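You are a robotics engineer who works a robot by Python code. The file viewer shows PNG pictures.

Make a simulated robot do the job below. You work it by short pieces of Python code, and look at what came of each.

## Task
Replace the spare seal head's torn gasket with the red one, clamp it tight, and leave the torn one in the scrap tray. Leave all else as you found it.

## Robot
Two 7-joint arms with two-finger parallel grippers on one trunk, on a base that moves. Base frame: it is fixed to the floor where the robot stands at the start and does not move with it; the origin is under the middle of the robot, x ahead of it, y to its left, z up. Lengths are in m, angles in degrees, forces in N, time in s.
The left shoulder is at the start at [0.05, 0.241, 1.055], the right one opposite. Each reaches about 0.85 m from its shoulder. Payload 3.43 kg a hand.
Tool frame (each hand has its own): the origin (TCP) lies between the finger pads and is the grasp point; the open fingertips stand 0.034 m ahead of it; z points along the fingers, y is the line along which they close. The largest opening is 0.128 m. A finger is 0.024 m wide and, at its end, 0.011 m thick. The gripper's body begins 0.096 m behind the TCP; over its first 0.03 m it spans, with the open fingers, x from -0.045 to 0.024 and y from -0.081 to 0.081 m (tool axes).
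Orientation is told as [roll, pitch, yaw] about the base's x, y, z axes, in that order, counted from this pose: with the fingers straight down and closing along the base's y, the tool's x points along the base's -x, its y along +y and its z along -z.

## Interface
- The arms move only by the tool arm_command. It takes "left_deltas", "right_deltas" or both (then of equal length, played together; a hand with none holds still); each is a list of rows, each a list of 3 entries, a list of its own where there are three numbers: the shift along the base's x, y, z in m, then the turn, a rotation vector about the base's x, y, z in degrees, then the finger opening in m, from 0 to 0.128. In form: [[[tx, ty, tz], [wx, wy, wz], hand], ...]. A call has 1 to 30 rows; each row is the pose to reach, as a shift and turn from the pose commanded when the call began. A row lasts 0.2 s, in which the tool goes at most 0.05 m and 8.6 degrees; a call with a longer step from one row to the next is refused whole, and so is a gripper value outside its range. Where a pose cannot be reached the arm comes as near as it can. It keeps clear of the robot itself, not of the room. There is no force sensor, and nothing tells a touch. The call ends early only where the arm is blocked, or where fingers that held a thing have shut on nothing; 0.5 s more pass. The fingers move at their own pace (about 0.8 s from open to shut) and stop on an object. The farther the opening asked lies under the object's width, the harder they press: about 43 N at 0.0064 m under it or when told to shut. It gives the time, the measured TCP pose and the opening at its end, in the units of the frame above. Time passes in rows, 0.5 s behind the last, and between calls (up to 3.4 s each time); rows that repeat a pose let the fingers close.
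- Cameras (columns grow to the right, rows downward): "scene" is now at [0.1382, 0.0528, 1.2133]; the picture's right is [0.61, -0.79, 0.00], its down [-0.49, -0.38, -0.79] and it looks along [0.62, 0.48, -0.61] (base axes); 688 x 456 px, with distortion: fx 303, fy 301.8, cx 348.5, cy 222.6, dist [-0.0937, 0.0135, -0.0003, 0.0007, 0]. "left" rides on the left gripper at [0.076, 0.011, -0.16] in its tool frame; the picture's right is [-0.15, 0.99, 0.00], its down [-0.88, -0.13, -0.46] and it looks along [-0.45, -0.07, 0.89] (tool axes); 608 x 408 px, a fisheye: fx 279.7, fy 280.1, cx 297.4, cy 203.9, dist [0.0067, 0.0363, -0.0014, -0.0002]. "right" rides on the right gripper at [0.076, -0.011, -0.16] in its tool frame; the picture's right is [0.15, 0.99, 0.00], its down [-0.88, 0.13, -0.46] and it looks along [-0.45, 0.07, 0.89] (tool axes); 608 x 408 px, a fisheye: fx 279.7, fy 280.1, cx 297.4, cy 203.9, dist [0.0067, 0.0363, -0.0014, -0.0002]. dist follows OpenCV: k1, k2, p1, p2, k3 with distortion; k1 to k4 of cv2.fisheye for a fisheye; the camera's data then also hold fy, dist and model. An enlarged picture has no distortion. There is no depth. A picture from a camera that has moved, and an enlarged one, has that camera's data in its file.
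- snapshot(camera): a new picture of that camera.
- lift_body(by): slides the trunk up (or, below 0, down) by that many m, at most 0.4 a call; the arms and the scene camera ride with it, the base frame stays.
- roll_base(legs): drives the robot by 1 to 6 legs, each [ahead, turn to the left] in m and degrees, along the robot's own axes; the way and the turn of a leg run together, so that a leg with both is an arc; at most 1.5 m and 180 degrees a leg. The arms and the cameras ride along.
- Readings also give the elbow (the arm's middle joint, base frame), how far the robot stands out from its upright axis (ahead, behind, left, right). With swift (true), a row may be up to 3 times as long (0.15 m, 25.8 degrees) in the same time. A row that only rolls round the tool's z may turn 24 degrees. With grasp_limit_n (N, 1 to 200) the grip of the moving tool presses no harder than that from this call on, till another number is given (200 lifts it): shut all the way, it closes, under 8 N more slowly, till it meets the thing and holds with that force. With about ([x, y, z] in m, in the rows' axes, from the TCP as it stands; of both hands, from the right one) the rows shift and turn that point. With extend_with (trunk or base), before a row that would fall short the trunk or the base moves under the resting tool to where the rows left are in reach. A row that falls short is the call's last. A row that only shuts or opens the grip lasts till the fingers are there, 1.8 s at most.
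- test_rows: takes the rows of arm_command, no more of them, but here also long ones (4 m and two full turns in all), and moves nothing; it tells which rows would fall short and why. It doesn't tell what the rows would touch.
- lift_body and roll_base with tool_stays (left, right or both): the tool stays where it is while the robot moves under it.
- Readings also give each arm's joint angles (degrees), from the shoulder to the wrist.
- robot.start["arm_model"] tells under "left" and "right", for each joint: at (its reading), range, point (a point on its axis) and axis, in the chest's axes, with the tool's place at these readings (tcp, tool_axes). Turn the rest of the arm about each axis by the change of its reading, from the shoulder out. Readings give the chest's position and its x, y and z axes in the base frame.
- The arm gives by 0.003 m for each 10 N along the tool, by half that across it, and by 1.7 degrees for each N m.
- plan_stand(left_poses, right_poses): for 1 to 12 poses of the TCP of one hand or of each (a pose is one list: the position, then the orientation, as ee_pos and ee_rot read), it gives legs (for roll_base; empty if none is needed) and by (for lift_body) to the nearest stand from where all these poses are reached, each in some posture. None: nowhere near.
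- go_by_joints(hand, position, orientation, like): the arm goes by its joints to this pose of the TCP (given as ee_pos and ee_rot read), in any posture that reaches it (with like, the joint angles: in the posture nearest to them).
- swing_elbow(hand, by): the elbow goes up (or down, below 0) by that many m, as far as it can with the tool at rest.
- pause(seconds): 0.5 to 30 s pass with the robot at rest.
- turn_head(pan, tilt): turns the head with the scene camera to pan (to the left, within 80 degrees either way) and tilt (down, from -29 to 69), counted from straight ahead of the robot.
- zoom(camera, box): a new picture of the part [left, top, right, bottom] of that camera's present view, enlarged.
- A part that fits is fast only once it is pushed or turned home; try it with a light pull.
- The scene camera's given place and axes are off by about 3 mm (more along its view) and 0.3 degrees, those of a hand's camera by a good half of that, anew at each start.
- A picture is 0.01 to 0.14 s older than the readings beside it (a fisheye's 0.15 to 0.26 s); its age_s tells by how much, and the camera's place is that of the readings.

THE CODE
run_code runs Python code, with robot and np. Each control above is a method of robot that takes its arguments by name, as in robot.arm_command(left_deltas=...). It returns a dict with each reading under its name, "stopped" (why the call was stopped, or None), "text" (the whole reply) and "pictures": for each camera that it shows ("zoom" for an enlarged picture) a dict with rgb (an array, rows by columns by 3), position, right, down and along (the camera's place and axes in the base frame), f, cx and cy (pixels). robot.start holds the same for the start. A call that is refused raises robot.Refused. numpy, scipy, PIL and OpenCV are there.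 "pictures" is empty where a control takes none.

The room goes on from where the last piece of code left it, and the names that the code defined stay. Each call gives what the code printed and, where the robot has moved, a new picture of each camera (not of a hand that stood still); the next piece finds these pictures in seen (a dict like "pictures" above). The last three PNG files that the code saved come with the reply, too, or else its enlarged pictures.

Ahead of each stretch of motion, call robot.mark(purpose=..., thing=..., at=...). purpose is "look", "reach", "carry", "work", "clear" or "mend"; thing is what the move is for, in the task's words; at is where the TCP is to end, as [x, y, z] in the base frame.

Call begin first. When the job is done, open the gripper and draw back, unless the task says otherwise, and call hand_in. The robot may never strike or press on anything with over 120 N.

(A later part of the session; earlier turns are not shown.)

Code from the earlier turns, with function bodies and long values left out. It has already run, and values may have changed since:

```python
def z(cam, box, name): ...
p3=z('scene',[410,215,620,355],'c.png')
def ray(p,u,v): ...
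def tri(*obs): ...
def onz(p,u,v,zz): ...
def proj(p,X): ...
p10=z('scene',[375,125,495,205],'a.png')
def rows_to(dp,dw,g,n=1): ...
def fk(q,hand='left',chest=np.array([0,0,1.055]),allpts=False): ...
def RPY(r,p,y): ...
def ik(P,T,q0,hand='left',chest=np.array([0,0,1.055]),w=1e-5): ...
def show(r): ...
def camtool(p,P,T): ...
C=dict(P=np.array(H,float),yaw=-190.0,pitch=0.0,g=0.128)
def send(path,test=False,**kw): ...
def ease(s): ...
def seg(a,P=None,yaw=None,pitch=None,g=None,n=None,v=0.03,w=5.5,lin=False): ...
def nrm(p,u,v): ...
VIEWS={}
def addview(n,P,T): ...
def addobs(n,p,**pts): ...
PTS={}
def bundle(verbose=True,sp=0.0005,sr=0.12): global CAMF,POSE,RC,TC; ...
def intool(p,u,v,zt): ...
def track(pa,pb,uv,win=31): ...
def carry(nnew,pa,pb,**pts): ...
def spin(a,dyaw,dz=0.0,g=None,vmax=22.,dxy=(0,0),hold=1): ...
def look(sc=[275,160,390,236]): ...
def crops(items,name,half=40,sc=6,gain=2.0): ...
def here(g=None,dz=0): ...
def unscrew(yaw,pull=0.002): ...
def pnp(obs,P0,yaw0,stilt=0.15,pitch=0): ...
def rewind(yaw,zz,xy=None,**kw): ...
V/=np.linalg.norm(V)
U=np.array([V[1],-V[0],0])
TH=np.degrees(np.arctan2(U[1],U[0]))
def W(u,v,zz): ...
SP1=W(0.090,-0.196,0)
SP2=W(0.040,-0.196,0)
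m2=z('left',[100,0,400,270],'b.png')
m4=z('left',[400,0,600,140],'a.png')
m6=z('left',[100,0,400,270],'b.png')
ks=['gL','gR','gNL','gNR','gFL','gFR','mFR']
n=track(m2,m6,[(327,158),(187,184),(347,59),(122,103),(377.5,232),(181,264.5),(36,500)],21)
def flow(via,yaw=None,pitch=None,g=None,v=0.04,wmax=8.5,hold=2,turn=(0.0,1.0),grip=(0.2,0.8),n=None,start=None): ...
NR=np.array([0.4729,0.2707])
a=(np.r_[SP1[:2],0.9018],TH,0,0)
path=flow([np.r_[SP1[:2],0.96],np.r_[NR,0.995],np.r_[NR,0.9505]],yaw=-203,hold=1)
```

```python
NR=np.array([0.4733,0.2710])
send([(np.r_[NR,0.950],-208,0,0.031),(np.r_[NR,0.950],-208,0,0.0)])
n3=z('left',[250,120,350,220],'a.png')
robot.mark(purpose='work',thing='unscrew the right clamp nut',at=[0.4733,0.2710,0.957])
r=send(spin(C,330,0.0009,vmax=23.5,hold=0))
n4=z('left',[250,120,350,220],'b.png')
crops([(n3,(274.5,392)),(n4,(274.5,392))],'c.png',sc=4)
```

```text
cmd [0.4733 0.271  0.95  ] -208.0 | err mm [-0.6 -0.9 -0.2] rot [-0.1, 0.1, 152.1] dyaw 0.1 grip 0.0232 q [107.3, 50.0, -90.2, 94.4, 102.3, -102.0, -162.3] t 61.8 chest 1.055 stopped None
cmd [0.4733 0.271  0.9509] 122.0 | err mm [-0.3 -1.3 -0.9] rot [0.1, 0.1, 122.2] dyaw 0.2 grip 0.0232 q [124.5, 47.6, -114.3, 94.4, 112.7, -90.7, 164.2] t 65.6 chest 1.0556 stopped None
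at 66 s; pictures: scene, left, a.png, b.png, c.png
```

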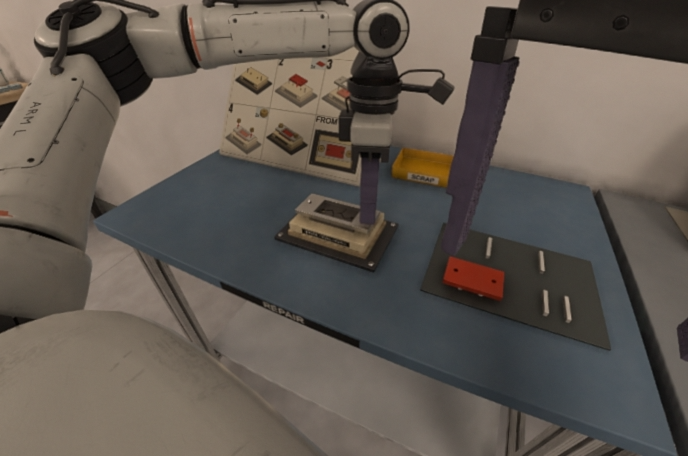

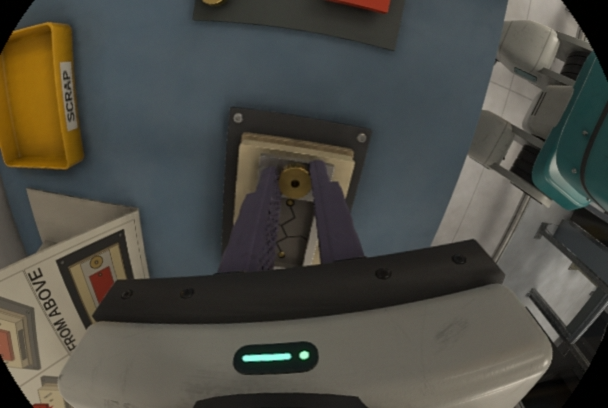

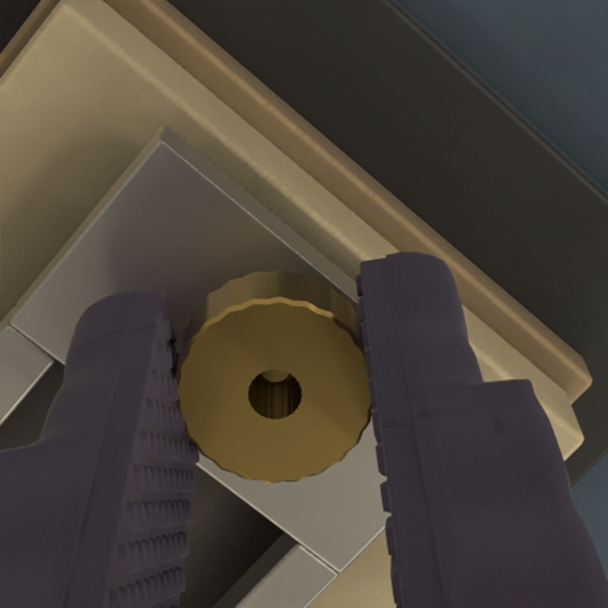

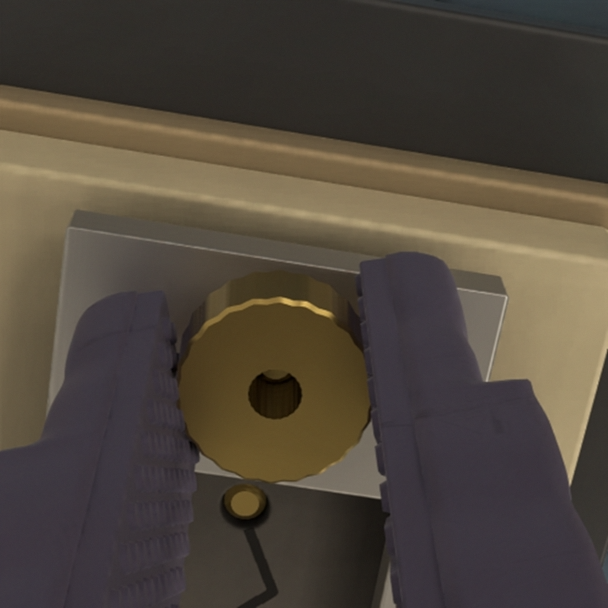

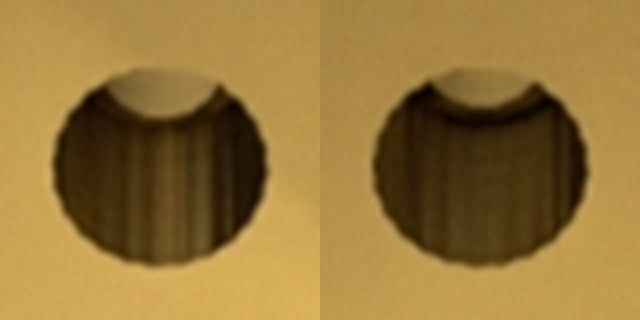

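```python
tr1=robot.snapshot(camera='left')['pictures']['left']
ims=[]
for k in (1,2,3):
    rewind(-208,0.950+0.00092*k)
    r=send(spin(C,330,0.00092,vmax=23.5,hold=0))
    ims.append(z('left',[250,120,350,220],'a.png'))
crops([(p,(274.5,392)) for p in ims],'c.png',sc=4)
```

```text
cmd [0.4733 0.271  0.9509] -208.0 | err mm [-1.2  0.5  0.5] rot [0.0, 0.1, 151.8] dyaw -0.2 grip 0.0232 q [107.4, 50.3, -89.9, 94.6, 102.4, -102.3, -162.4] t 70.8 chest 1.0548 stopped None
cmd [0.4733 0.271  0.9518] 122.0 | err mm [-1.2 -0.5  1. ] rot [0.0, -0.3, 122.0] dyaw 0.0 grip 0.0232 q [124.5, 47.4, -114.0, 94.0, 112.7, -91.4, 163.8] t 74.6 chest 1.0546 stopped None
cmd [0.4733 0.271  0.9518] -208.0 | err mm [-0.6 -1.4  0.9] rot [-0.2, -0.2, 151.9] dyaw -0.1 grip 0.0232 q [108.0, 49.7, -90.8, 94.1, 102.6, -102.2, -162.6] t 79.7 chest 1.0547 stopped None
cmd [0.4733 0.271  0.9528] 122.0 | err mm [ 0.5 -1.6  0.7] rot [-0.3, 0.2, 122.1] dyaw 0.1 grip 0.0232 q [125.3, 47.6, -114.8, 94.6, 112.9, -90.5, 164.1] t 83.5 chest 1.0553 stopped None
cmd [0.4733 0.271  0.9528] -208.0 | err mm [-1.7 -0.5 -0.5] rot [0.1, -0.1, 152.1] dyaw 0.1 grip 0.0232 q [107.3, 49.9, -89.6, 94.0, 102.5, -102.8, -162.4] t 88.4 chest 1.0541 stopped None
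cmd [0.4733 0.271  0.9537] 122.0 | err mm [-0.8 -0.1 -1. ] rot [0.0, -0.1, 121.9] dyaw -0.1 grip 0.0234 q [124.9, 47.4, -114.3, 94.1, 112.9, -91.2, 163.9] t 92.2 chest 1.0554 stopped None
at 92 s; pictures: scene, a.png, c.png
```

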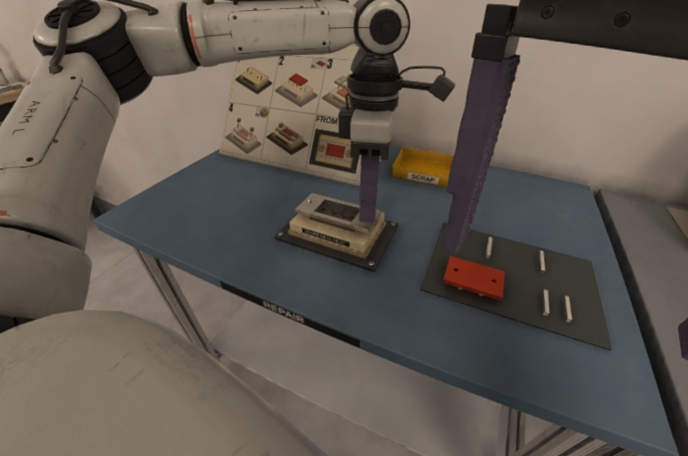

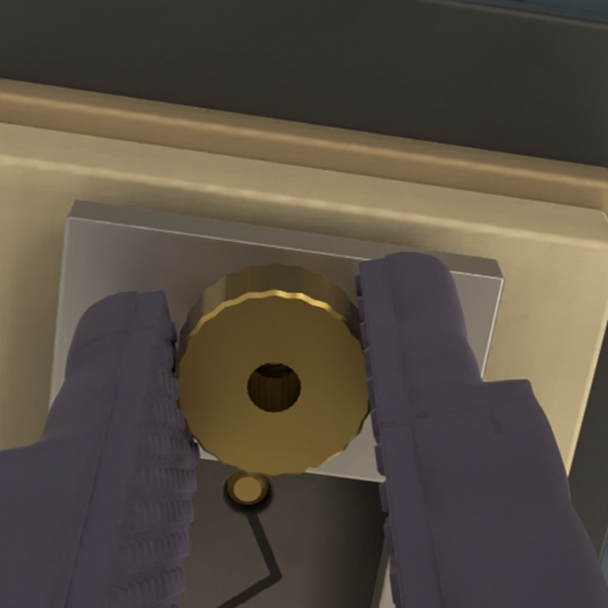

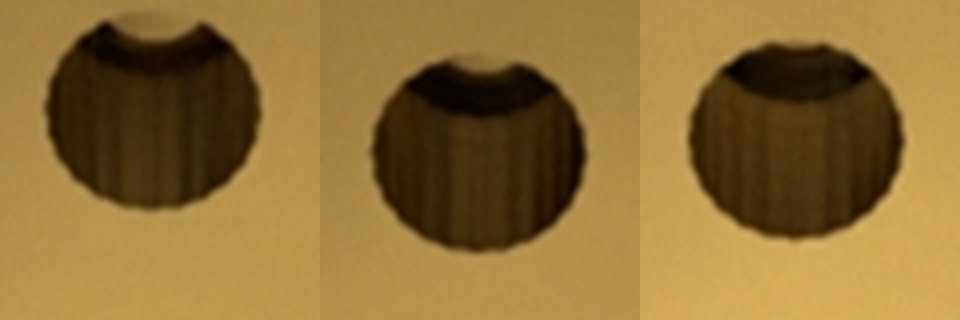

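```python
rewind(-208,0.9537)
n5=z('left',[250,120,350,220],'a.png');n5b=z('left',[200,70,400,270],'b.png')
r=unscrew(122,0.003)
n6=z('left',[250,120,350,220],'b.png');n7=z('left',[200,70,400,270],'c.png')
```

```text
cmd [0.4733 0.271  0.9537] -208.0 | err mm [-0.8  0.7  0.3] rot [-0.2, -0.2, 151.7] dyaw -0.3 grip 0.0234 q [107.1, 49.9, -89.3, 94.2, 102.2, -103.0, -162.4] t 97.3 chest 1.0556 stopped None
cmd [0.4733 0.271  0.9576] 122.0 | err mm [ 0.8  0.3 -0.1] rot [0.1, -0.2, 121.9] dyaw -0.1 grip 0.0234 q [125.3, 47.0, -114.4, 93.3, 113.5, -91.7, 163.4] t 101.2 chest 1.055 stopped None
at 101 s; pictures: scene, left, a.png, b.png, c.png
```

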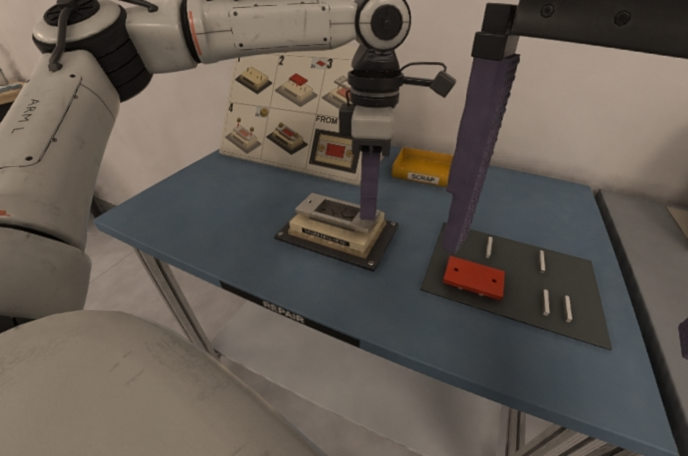

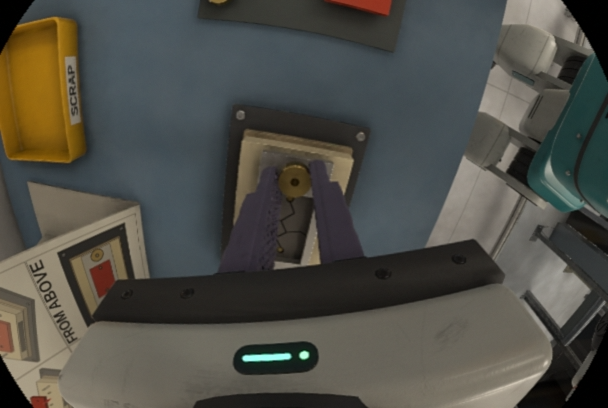

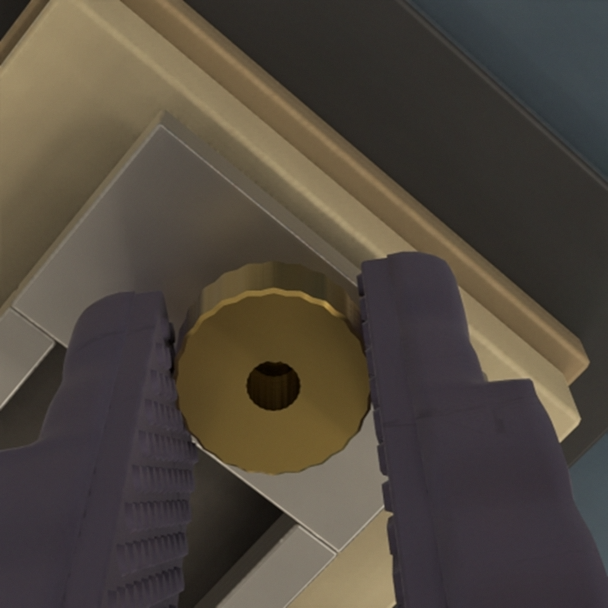

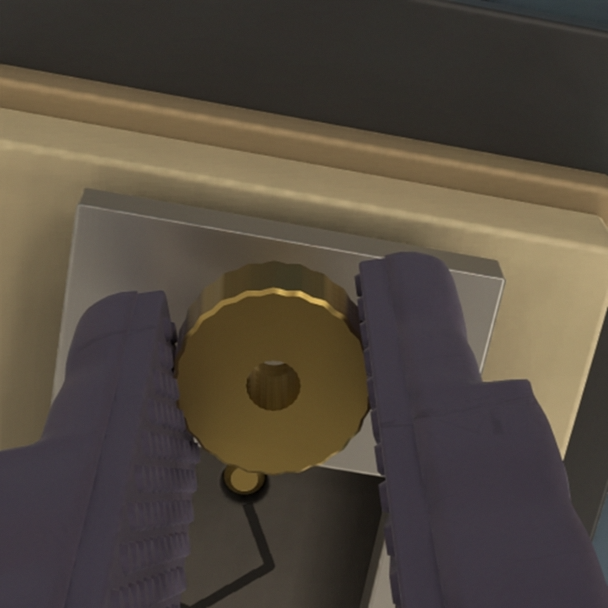

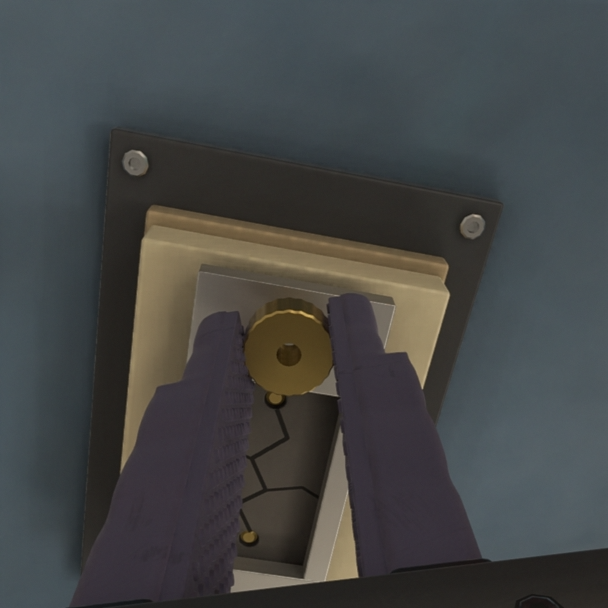

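```python
tr2=z('left',[0,10,100,170],'a.png')
Pp,Tp=pnp([(n7,'sFR',(135,162)),(n7,'sNR',(472,226)),(n7,'pL',(249,537)),(n6,'pR',(244,479)),(n6,'cFR',(80,205)),(n6,'cNR',(504,280))],C['P'],122)
def recam(p,P,T):
    q=dict(p);R=T@RC;q.update(position=P+T@TC,right=R[:,0],down=R[:,1],along=R[:,2]);return q
tr2=recam(tr2,Pp,Tp)
YP=TH+90
robot.mark(purpose='carry',thing='right clamp nut, to the parts mat',at=[float(SP2[0]),float(SP2[1]),0.9015])
path=flow([np.r_[NR,0.985],np.r_[SP2[:2],0.96],np.r_[SP2[:2],0.907]],yaw=YP,hold=0,turn=(0.2,0.8))
path+=seg(path[-1],P=np.r_[SP2[:2],0.901],n=3,lin=True);path+=[path[-1]]
r=send(path)
o1=z('left',[250,120,350,220],'b.png')
```

```text
pose [0.4734 0.2707 0.9576] [  0.    -0.1  122.08] rms 0.62
cmd [0.5434 0.1434 0.901 ] 103.03589816877174 | err mm [ 0.9 -0.2  0.4] rot [-0.2, -0.1, 103.4] dyaw 0.36 grip 0.0234 q [111.8, 23.3, -110.6, 74.4, 112.3, -84.9, 149.8] t 103.7 chest 1.0552 stopped None
at 104 s; pictures: scene, left, a.png, b.png
```

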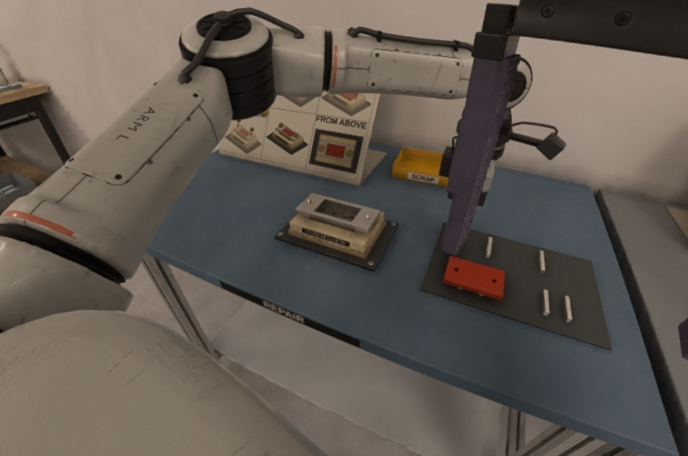

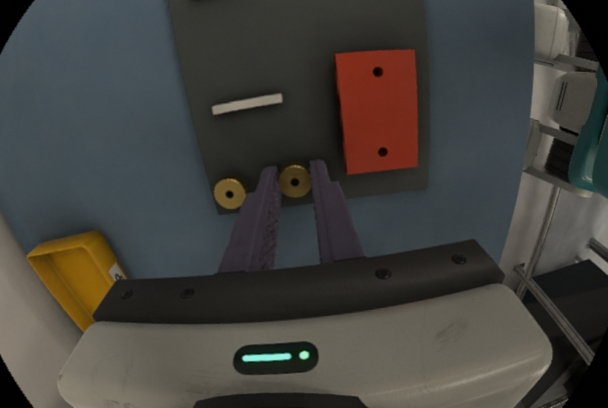

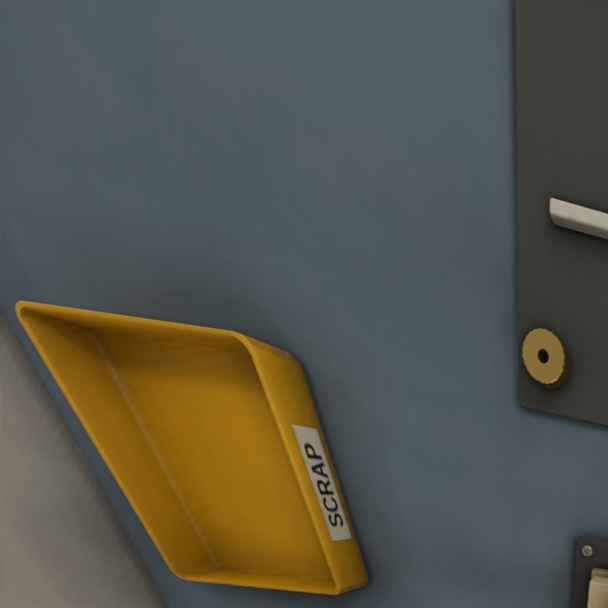

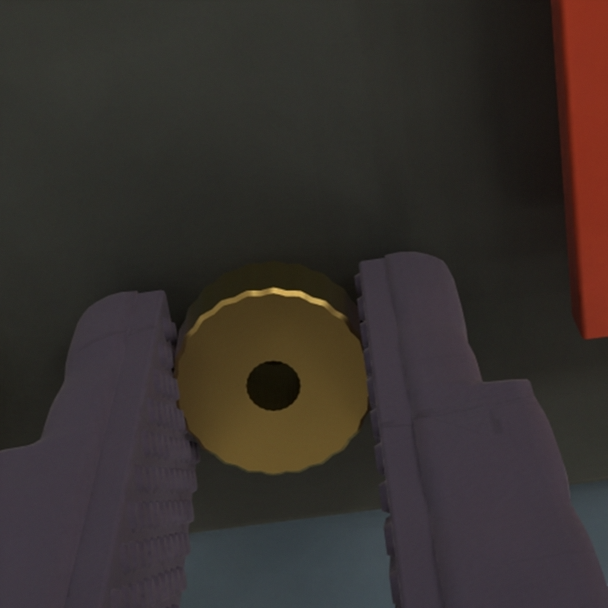

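```python
robot.mark(purpose='clear',thing='right clamp nut on the mat',at=[float(SP2[0]),float(SP2[1]),0.901])
r=send([here(0.035)]);rN2=r
o2=z('left',[250,120,350,220],'a.png')
o3=z('left',[200,30,440,230],'a.png')
O2=np.array([0.4604,0.3251])
robot.mark(purpose='reach',thing='clamp plate of the spare seal head',at=[0.4604,0.3251,0.9355])
path=flow([np.r_[SP2[:2],0.955],np.r_[O2,0.985],np.r_[O2,0.940]],g=0.072,grip=(0.35,0.7))
r=send(path);rP=r
o4=z('left',[205,70,385,280],'b.png')
o5=z('scene',[285,180,385,246],'c.png')
```

```text
cmd [0.5434 0.1434 0.901 ] 103.03589816877174 | err mm [-0.7 -1.1 -0.8] rot [0.0, -0.2, 102.8] dyaw -0.24 grip 0.0352 q [111.7, 23.3, -110.6, 74.4, 112.2, -84.9, 149.3] t 104.5 chest 1.0551 stopped None
cmd [0.4604 0.3251 0.94  ] 103.03589816877174 | err mm [-1.8 -0.5 -0.4] rot [-0.1, -0.2, 102.8] dyaw -0.24 grip 0.0724 q [123.4, 56.6, -112.8, 96.9, 108.1, -93.7, 140.0] t 107.2 chest 1.0553 stopped None
at 107 s; pictures: scene, left, a.png, b.png, c.png
```

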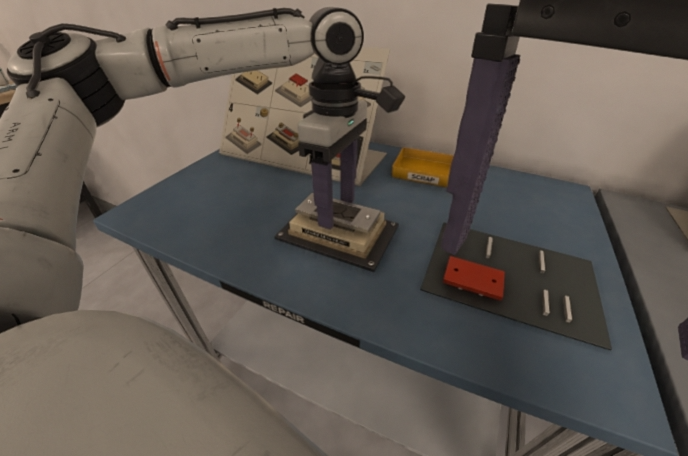

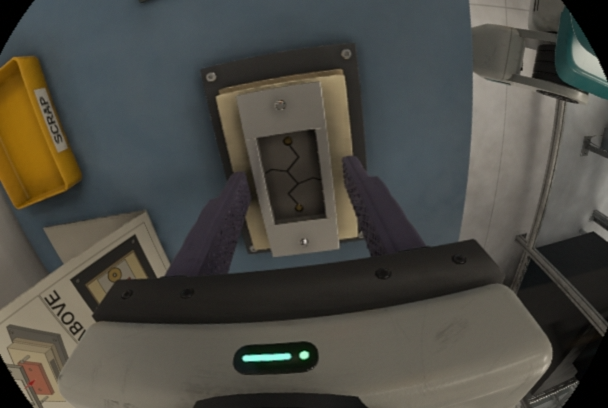

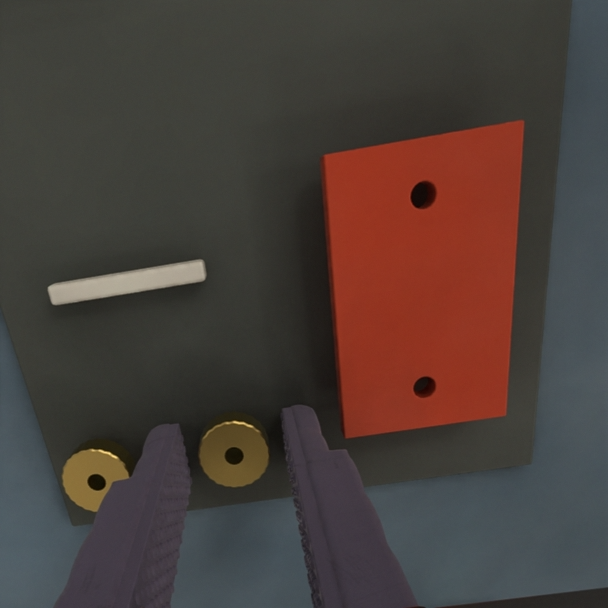

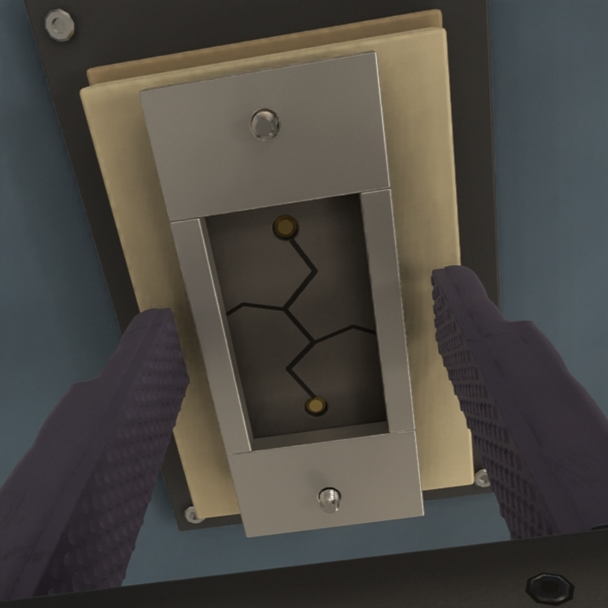

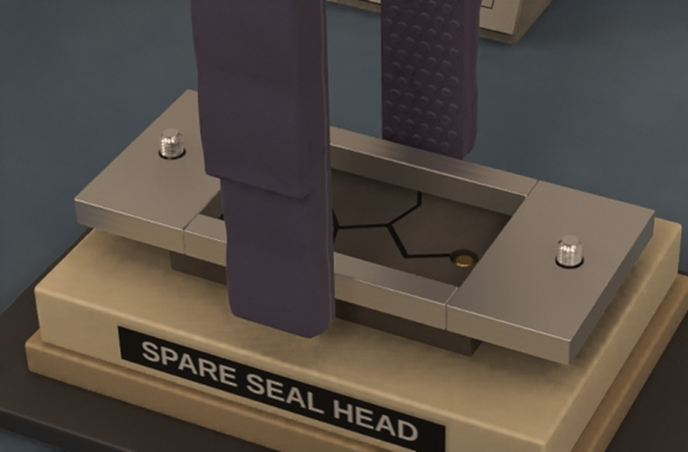

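```python
def viewfrom(n,r,cmdP,cmdyaw):
    rr=np.array(r['left_ee_rot']);dy=(rr[2]-cmdyaw+180)%360-180
    addview(n,(np.array(r['left_ee_pos'])+cmdP)/2,RPY(rr[0]/2,rr[1]/2,cmdyaw+dy/2))
VIEWS['L4']=(np.array([0.448,0.379,0.9508]),RPY(0.05,-0.1,-11.5));VIEWS['L5']=(np.array([0.4476,0.3794,0.9506]),RPY(0,-0.05,133.4))
VIEWS['L3']=(np.array([0.4483,0.379,0.9502]),RPY(0.1,-0.05,170))
viewfrom('L7',rN2,np.r_[SP2[:2],0.901],YP)
addobs('L7',o3,gR=(423.5,194.5),gL=(424.5,386.5),gNR=(523.5,120.5),gNL=(506,416),gFR=(325,155),gFL=(346,438),mNL=(531,464),mFL=(73,526))
viewfrom('L8',rP,C['P'],YP)
addobs('L8',o4,sFR=(60,24),pR=(286,227),pL=(316,406),cFR=(140,91),cNR=(375.5,52),cNL=(423,515),cFL=(247,537))
addview('L9',[0.4737,0.2711,0.9575],RPY(0.05,-0.1,121.95))
addobs('L9',n7,sFR=(135,162),sNR=(472,226),pL=(249,537));addobs('L9',n6,pR=(244,479),cFR=(80,205),cNR=(504,280))
bundle()
P,T=POSE['L8']
for k in ('cFR','cNR','cFL','cNL','pL','pR'): print(k,T.T@(PTS[k]-P))
```

```text
mount [ 1.42  1.98 -1.04] [-0.08  0.05  0.1 ] sd [0.46 0.42 0.98] rms 0.56
L0 [ 0.09 -0.21  0.13] [-0.06 -0.02  0.02]
L1 [ 0.05 -0.13  0.51] [-0.04  0.03  0.05]
L3 [ 0.23  0.14 -0.39] [-0.   -0.04  0.04]
L4 [-0.21  0.03 -0.17] [ 0.04 -0.03 -0.08]
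L5 [ 0.22 -0.14  0.05] [ 0.   -0.03 -0.06]
L6 [-0.49  0.46  0.04] [-0.02  0.03  0.06]
L7 [ 0.37  0.16 -0.3 ] [-0.03 -0.01 -0.08]
L8 [-0.1   0.05  0.33] [ 0.01 -0.03 -0.01]
L9 [-0.19 -0.3  -0.1 ] [0.01 0.04 0.02]
S [-2.33 -0.63  0.4 ] [-0.2  -0.03 -0.14]
R [ 1.17  1.46 -1.66] [-0.08  0.12  0.01]
cFL [0.4731 0.3969 0.9106] [0.3 0.3 1.1]
cFR [0.5035 0.2653 0.9106] [0.3 0.3 1.1]
cNL [0.4175 0.384  0.9101] [0.3 0.3 1.1]
cNR [0.4481 0.2525 0.9102] [0.3 0.3 1.1]
gFL [0.5066 0.1324 0.8783] [0.5 0.5 1.2]
gFR [0.5252 0.0509 0.8787] [0.6 0.6 1.2]
gL [0.4837 0.1129 0.8782] [0.5 0.5 1.2]
gNL [0.4545 0.1206 0.8779] [0.5 0.5 1.2]
gNR [0.4734 0.0391 0.8783] [0.6 0.6 1.2]
gR [0.4963 0.0583 0.8784] [0.6 0.6 1.2]
mFL [0.6046 0.1828 0.8624] [0.7 0.6 1.4]
mFR [ 0.6636 -0.0691  0.8611] [1.1 1.1 1.5]
mNL [0.4316 0.1433 0.8619] [0.5 0.5 1.2]
mNR [ 0.4869 -0.1072  0.8653] [2.5 1.5 3.1]
nL [0.4481 0.3791 0.9255] [0.3 0.3 1.1]
nR [0.4732 0.2702 0.9255] [0.3 0.3 1. ]
pL [0.4544 0.3519 0.9016] [0.3 0.3 1.1]
pR [0.4669 0.2975 0.9017] [0.3 0.3 1.1]
rAf [0.6051 0.095  0.8693] [1.1 0.7 1.7]
rAn [0.5574 0.0842 0.8685] [0.8 0.7 1.5]
rBf [0.6242 0.0112 0.8703] [1.2 0.9 1.6]
rBn [0.5768 0.0005 0.8689] [1.  1.  1.5]
sFL [0.4959 0.4209 0.8686] [0.4 0.4 1.3]
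sFR [0.5345 0.2536 0.8684] [0.4 0.4 1.2]
sNL [0.3868 0.3957 0.8688] [0.4 0.4 1.2]
sNR [0.4257 0.2286 0.8685] [0.3 0.3 1.1]
outliers []
cFR [ 0.068  -0.0296  0.0294]
cNR [0.0681 0.0273 0.0297]
cFL [-0.0671 -0.0294  0.0297]
cNL [-0.0669  0.0277  0.0301]
pL [-0.0274 -0.0011  0.0386]
pR [ 0.0285 -0.0011  0.0384]
at 107 s; pictures: none, as the robot has not moved
```

```python
PG=np.array([0.4610,0.3249,0.9352])
p=seg(C,P=PG,g=0.064,n=2,lin=True)
r=send(p+[p[-1][:3]+(0.0,)],grasp_limit_n=25);rPG=r
g1=z('left',[205,70,385,280],'a.png')
g2=z('scene',[285,180,385,246],'b.png')
g3=z('left',[235,70,335,170],'c.png')
g4=z('left',[255,180,355,280],'d.png')
ks=['sFR','pR','pL'];n=track(o4,g1,[(60,24),(286,227),(316,406)],21);print(n)
```

```text
cmd [0.461  0.3249 0.9352] 103.03589816877174 | err mm [-0.1 -0.1  0.9] rot [-0.1, -0.2, 102.8] dyaw -0.24 grip 0.0574 q [122.8, 56.6, -112.9, 97.0, 107.7, -93.1, 140.1] t 108.4 chest 1.0553 stopped None
[[ 59.8109  25.8908]
 [290.2175 233.2214]
 [319.99   414.8275]]
at 108 s; pictures: scene, left, b.png, c.png, d.png
```

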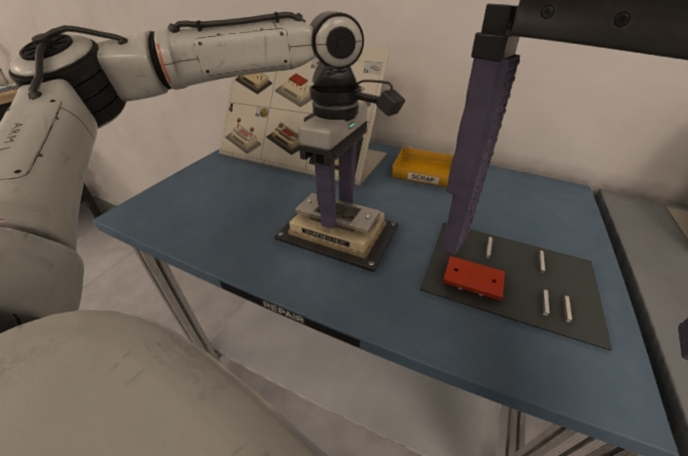

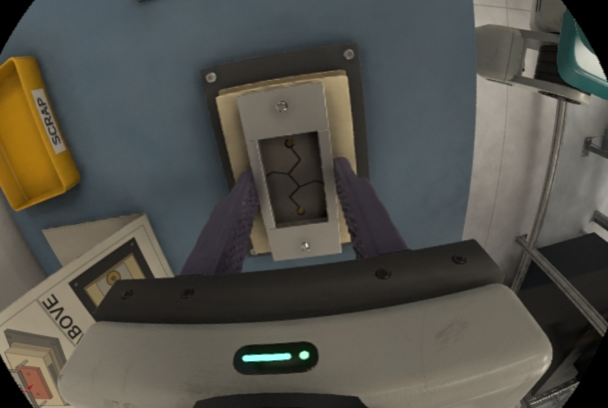

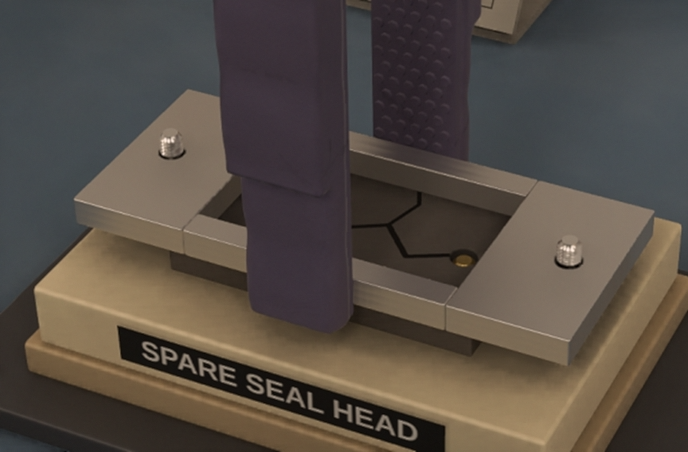

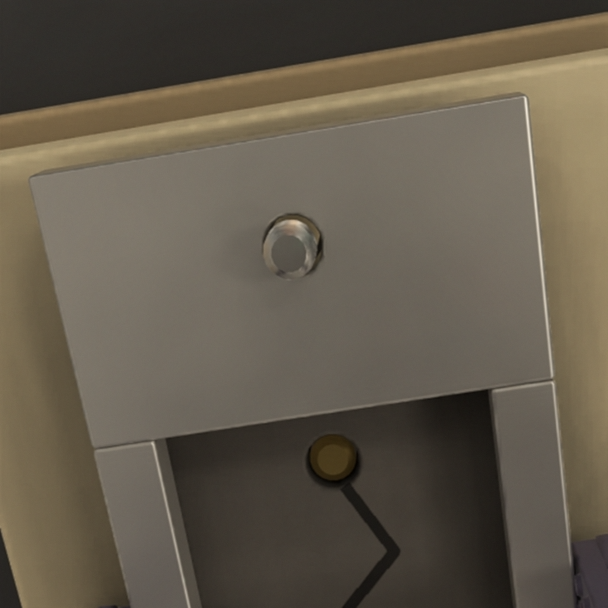

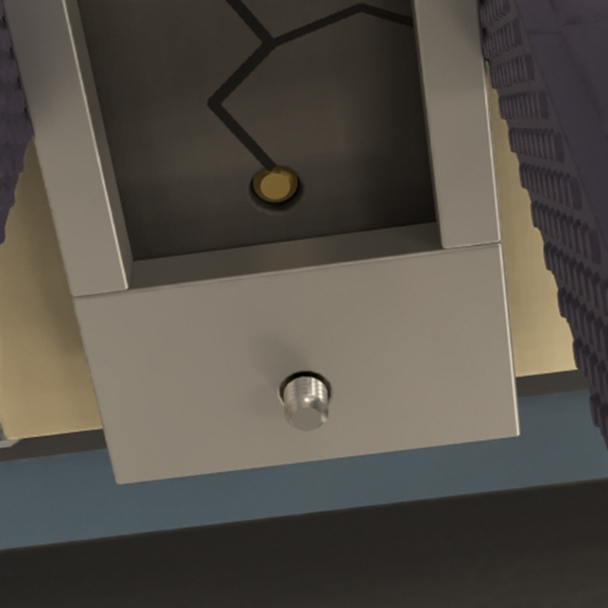

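```python
RS=np.mean([PTS[k] for k in ('rAn','rAf','rBn','rBf')],0);print(RS)
robot.mark(purpose='carry',thing='clamp plate, to its rests on the mat',at=[float(RS[0]),float(RS[1]),0.902])
p=seg(C,P=PG+[0,0,0.016],n=4)
r=send(p+[p[-1]]);rPU=r
h1=z('left',[205,70,385,280],'a.png')
h2=z('scene',[285,175,385,241],'b.png')
h3=z('left',[235,70,335,170],'c.png')
path=flow([np.r_[PG[:2],0.975],np.r_[RS[:2],0.96],np.r_[RS[:2],0.908]],hold=1)
print(len(path),send(path,test=True))
```

```text
[0.5909 0.0477 0.8693]
cmd [0.461  0.3249 0.9512] 103.03589816877174 | err mm [-0.4  0.5  0.5] rot [-0.1, -0.1, 102.8] dyaw -0.24 grip 0.0574 q [125.4, 55.7, -114.0, 95.6, 109.5, -94.3, 139.2] t 109.5 chest 1.0548 stopped None
15 every row is in reach
at 110 s; pictures: scene, left, a.png, b.png, c.png
```

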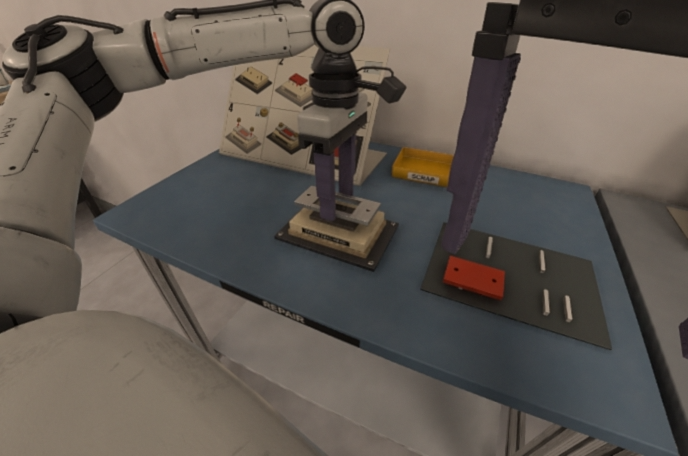

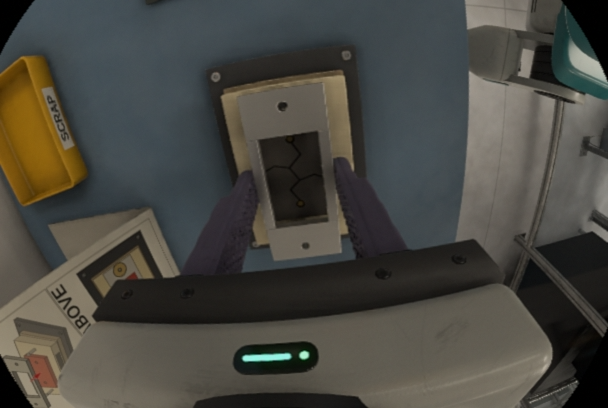

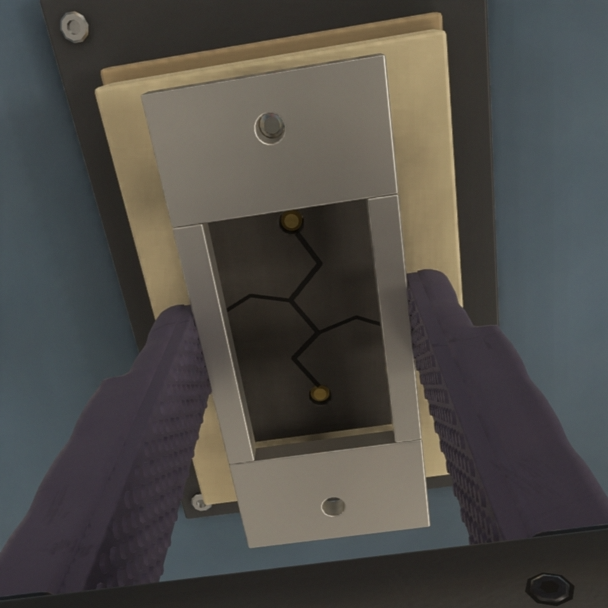

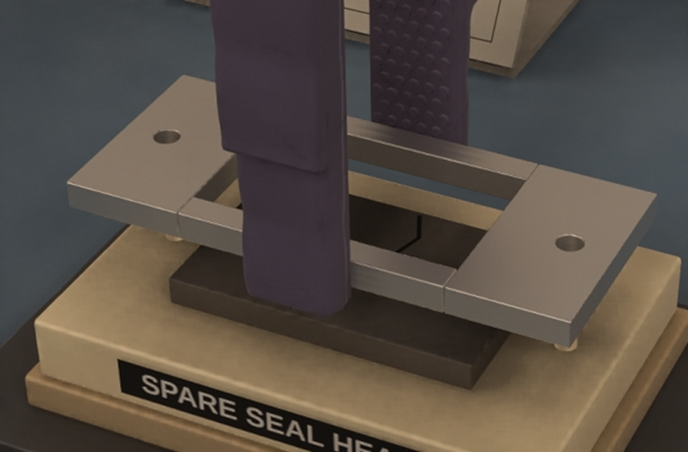

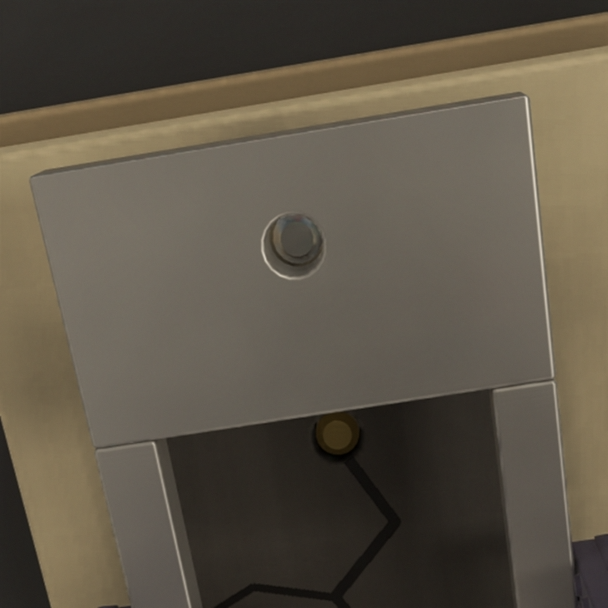

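```python
path=flow([np.r_[PG[:2],0.975],np.r_[RS[:2],0.96],np.r_[RS[:2],0.909]],hold=0,v=0.036)
path+=seg(path[-1],P=np.r_[RS[:2],0.9022],n=3,lin=True);path+=[path[-1]]
r=send(path);rPR=r
i1=z('left',[205,70,385,280],'a.png')
i2=z('scene',[440,200,590,300],'b.png')
i3=z('scene',[285,180,385,246],'c.png')
```

```text
cmd [0.5909 0.0477 0.9022] 103.03589816877174 | err mm [0.8 0.2 1.2] rot [-0.1, 0.0, 102.9] dyaw -0.14 grip 0.0574 q [106.2, 0.8, -109.2, 43.8, 114.7, -89.1, 142.9] t 113.6 chest 1.0554 stopped None
at 114 s; pictures: scene, left, a.png, b.png, c.png
```

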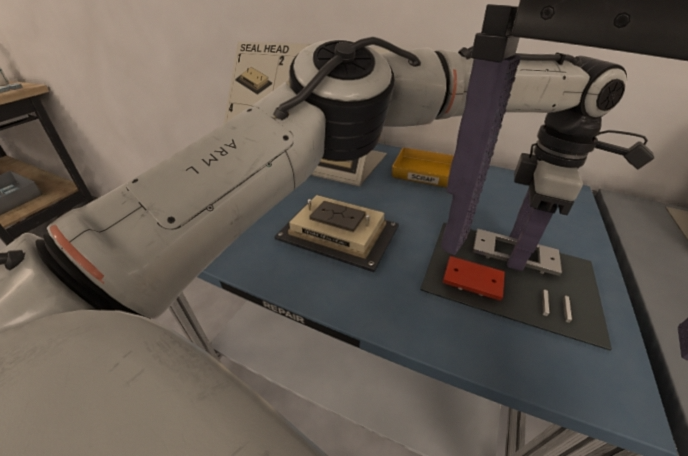

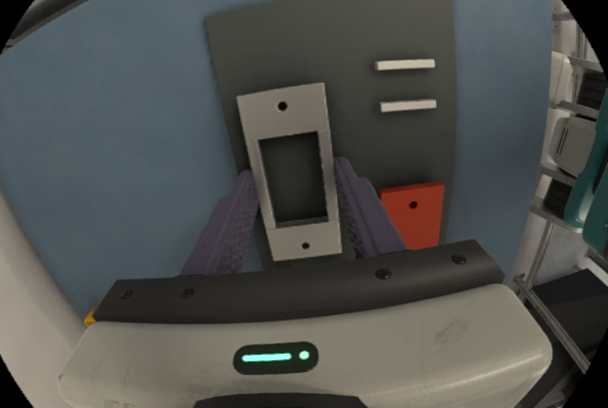

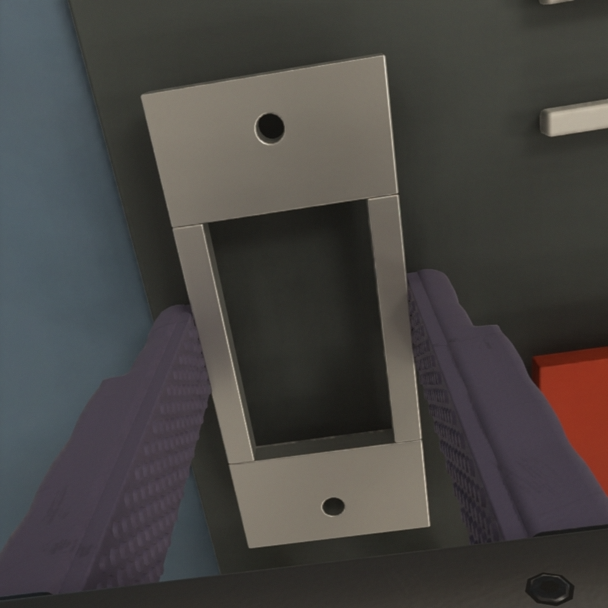

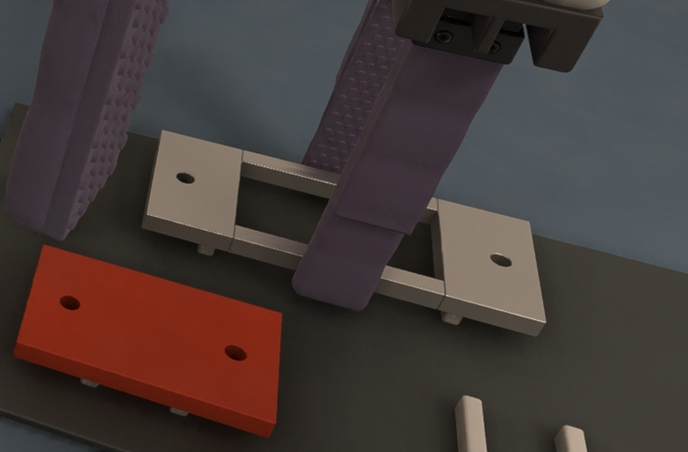

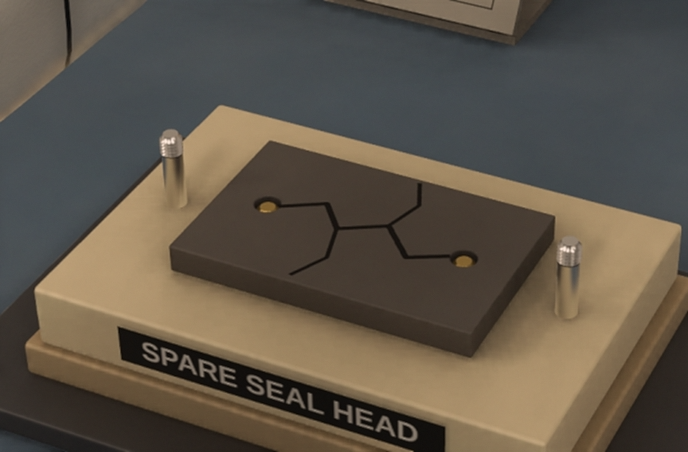

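```python
def fixS(p):
    q=dict(p);o,R=CAMF['S'];q.update(position=o,right=R[:,0],down=R[:,1],along=R[:,2]);return q
s10=fixS(p10)
print(tri((tr2,338,595),(s10,101,243)),tri((tr2,176,578),(s10,161,135)),'bottom',tri((tr2,368,585),(s10,100,300)))
O=(PTS['nL']+PTS['nR'])/2
def loc(X): d=np.array(X)-O;return np.array([d@U,d@V,X[2]])
rim=[onz(tr2,*q,0.891) for q in [(338,595),(176,578),(15,301),(243,332)]]
print(np.array(rim),np.array([loc(x) for x in rim]));TRC=np.mean(rim,0);print(TRC)
s3=fixS(i3)
for q in [(170,248),(269,141),(555,216),(471,333)]: print('gasket top',loc(onz(s3,*q,0.9024)))
for q in [(172,269),(471,356)]: print('gasket bottom',loc(onz(s3,*q,0.8944)))
for q in [(171,132),(570,241)]: print('stud top',loc(onz(s3,*q,0.917)))
for q in [(176,200),(566,311)]: print('stud foot',loc(onz(s3,*q,0.8944)))
```

```text
(array([0.7029, 0.36  , 0.8831]), [1.5, 1.5]) (array([0.816 , 0.3946, 0.8833]), [1.5, 1.5]) bottom (array([0.7005, 0.357 , 0.8576]), [2.1, 2.1])
[[0.6963 0.3562 0.891 ]
 [0.8063 0.3901 0.891 ]
 [0.8469 0.2487 0.891 ]
 [0.7391 0.2145 0.891 ]] [[ 0.2367 -0.0224  0.891 ]
 [ 0.3516 -0.0143  0.891 ]
 [ 0.3592 -0.1611  0.891 ]
 [ 0.2465 -0.1702  0.891 ]]
[0.7722 0.3024 0.891 ]
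gasket top [-0.0276  0.0409  0.9024]
gasket top [0.0256 0.0412 0.9024]
gasket top [ 0.026  -0.0421  0.9024]
gasket top [-0.0268 -0.0417  0.9024]
gasket bottom [-0.0261  0.0419  0.8944]
gasket bottom [-0.0258 -0.0414  0.8944]
stud top [-0.0004  0.0553  0.917 ]
stud top [-0.001  -0.0563  0.917 ]
stud foot [0.0006 0.0564 0.8944]
stud foot [ 0.0001 -0.0558  0.8944]
at 114 s; pictures: none, as the robot has not moved
```

```python
sg=fixS(g2)
for q in [(255,313),(290,322),(330,331)]:
    o,d=ray(sg,*q);t=((O-o)@U-0.038)/(d@U);print('fingertip',loc(o+t*d))
PIT=-35.
def fwd(yaw): return np.array([np.cos(np.radians(yaw)),np.sin(np.radians(yaw)),0])
GG=np.r_[O[:2],0.9303]-0.0114*fwd(YP)
TG=np.array([0.775,0.303,0.900])-0.0114*fwd(17)
a=here(0.070,dz=0.001)
path=flow([np.r_[RS[:2],0.96],GG+[0,0,0.055],GG+[0,0,0.006]],pitch=PIT,turn=(0.2,0.85),start=a)
print(len(path),send([a]+path,test=True))
q0=np.array(r['left_joint angles'])
for P,yw in ((GG+[0,0,0.05],YP),(GG,YP),(TG+[0,0,0.06],17),(TG,17)):
    q,e=ik(P,RPY(0,PIT,yw),q0);print(q.round(0),e);q0=q
p2_=flow([GG+[0,0,0.055],TG+[0,0,0.065],TG],yaw=17,start=(GG,YP,PIT,0.07),turn=(0.15,0.85),hold=0)
print(len(p2_),send(path[1::2]+p2_[1::2]+[p2_[-1]],test=True))
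```

```text
fingertip [-0.038   0.0111  0.899 ]
fingertip [-0.038   0.0014  0.8994]
fingertip [-0.038  -0.0095  0.9003]
17 every row is in reach
[ 129.   30. -126.   89.  105. -109.  147.] 2.2989386700892167e-06
[ 124.   30. -127.   92.  103. -104.  151.] 2.3902377782975397e-07
[ 108.   17. -118.   36.   98.  -62.   36.] 1.2329853393511011e-05
[ 103.   19. -120.   41.   95.  -56.   41.] 8.964436738078771e-07
16 every row is in reach
at 114 s; pictures: scene
```

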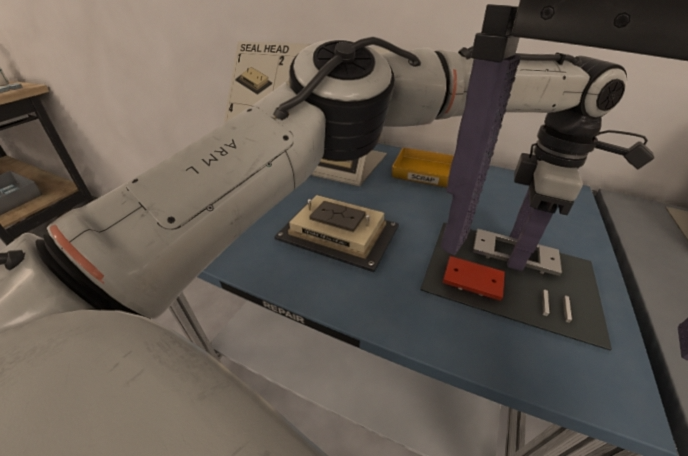

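```python
robot.mark(purpose='clear',thing='clamp plate on its rests',at=[float(RS[0]),float(RS[1]),0.903])
r=send([here(0.070)]);rPR2=r
i4=z('left',[205,70,385,280],'a.png')
robot.mark(purpose='reach',thing='torn gasket',at=[float(x) for x in GG])
path=flow([np.r_[RS[:2],0.965],GG+[0,0,0.055],GG+[0,0,0.005]],pitch=PIT,turn=(0.2,0.85))
r=send(path);rG=r
j1=z('left',[205,70,385,280],'b.png')
j2=z('scene',[285,180,385,246],'c.png')
```

```text
cmd [0.5909 0.0477 0.9022] 103.03589816877174 | err mm [ 0.5 -0.6  0.4] rot [0.0, -0.1, 102.9] dyaw -0.14 grip 0.0705 q [106.1, 0.8, -109.3, 43.9, 114.6, -89.0, 143.0] t 114.4 chest 1.0553 stopped None
cmd [0.4632 0.3136 0.9353] 103.03589816877174 | err mm [ 0.4 -2.3  2.1] rot [0.0, -35.1, 103.1] dyaw 0.06 grip 0.0705 q [123.8, 30.8, -125.2, 91.6, 102.3, -105.8, 150.8] t 117.9 chest 1.0551 stopped None
at 118 s; pictures: scene, left, a.png, b.png, c.png
```

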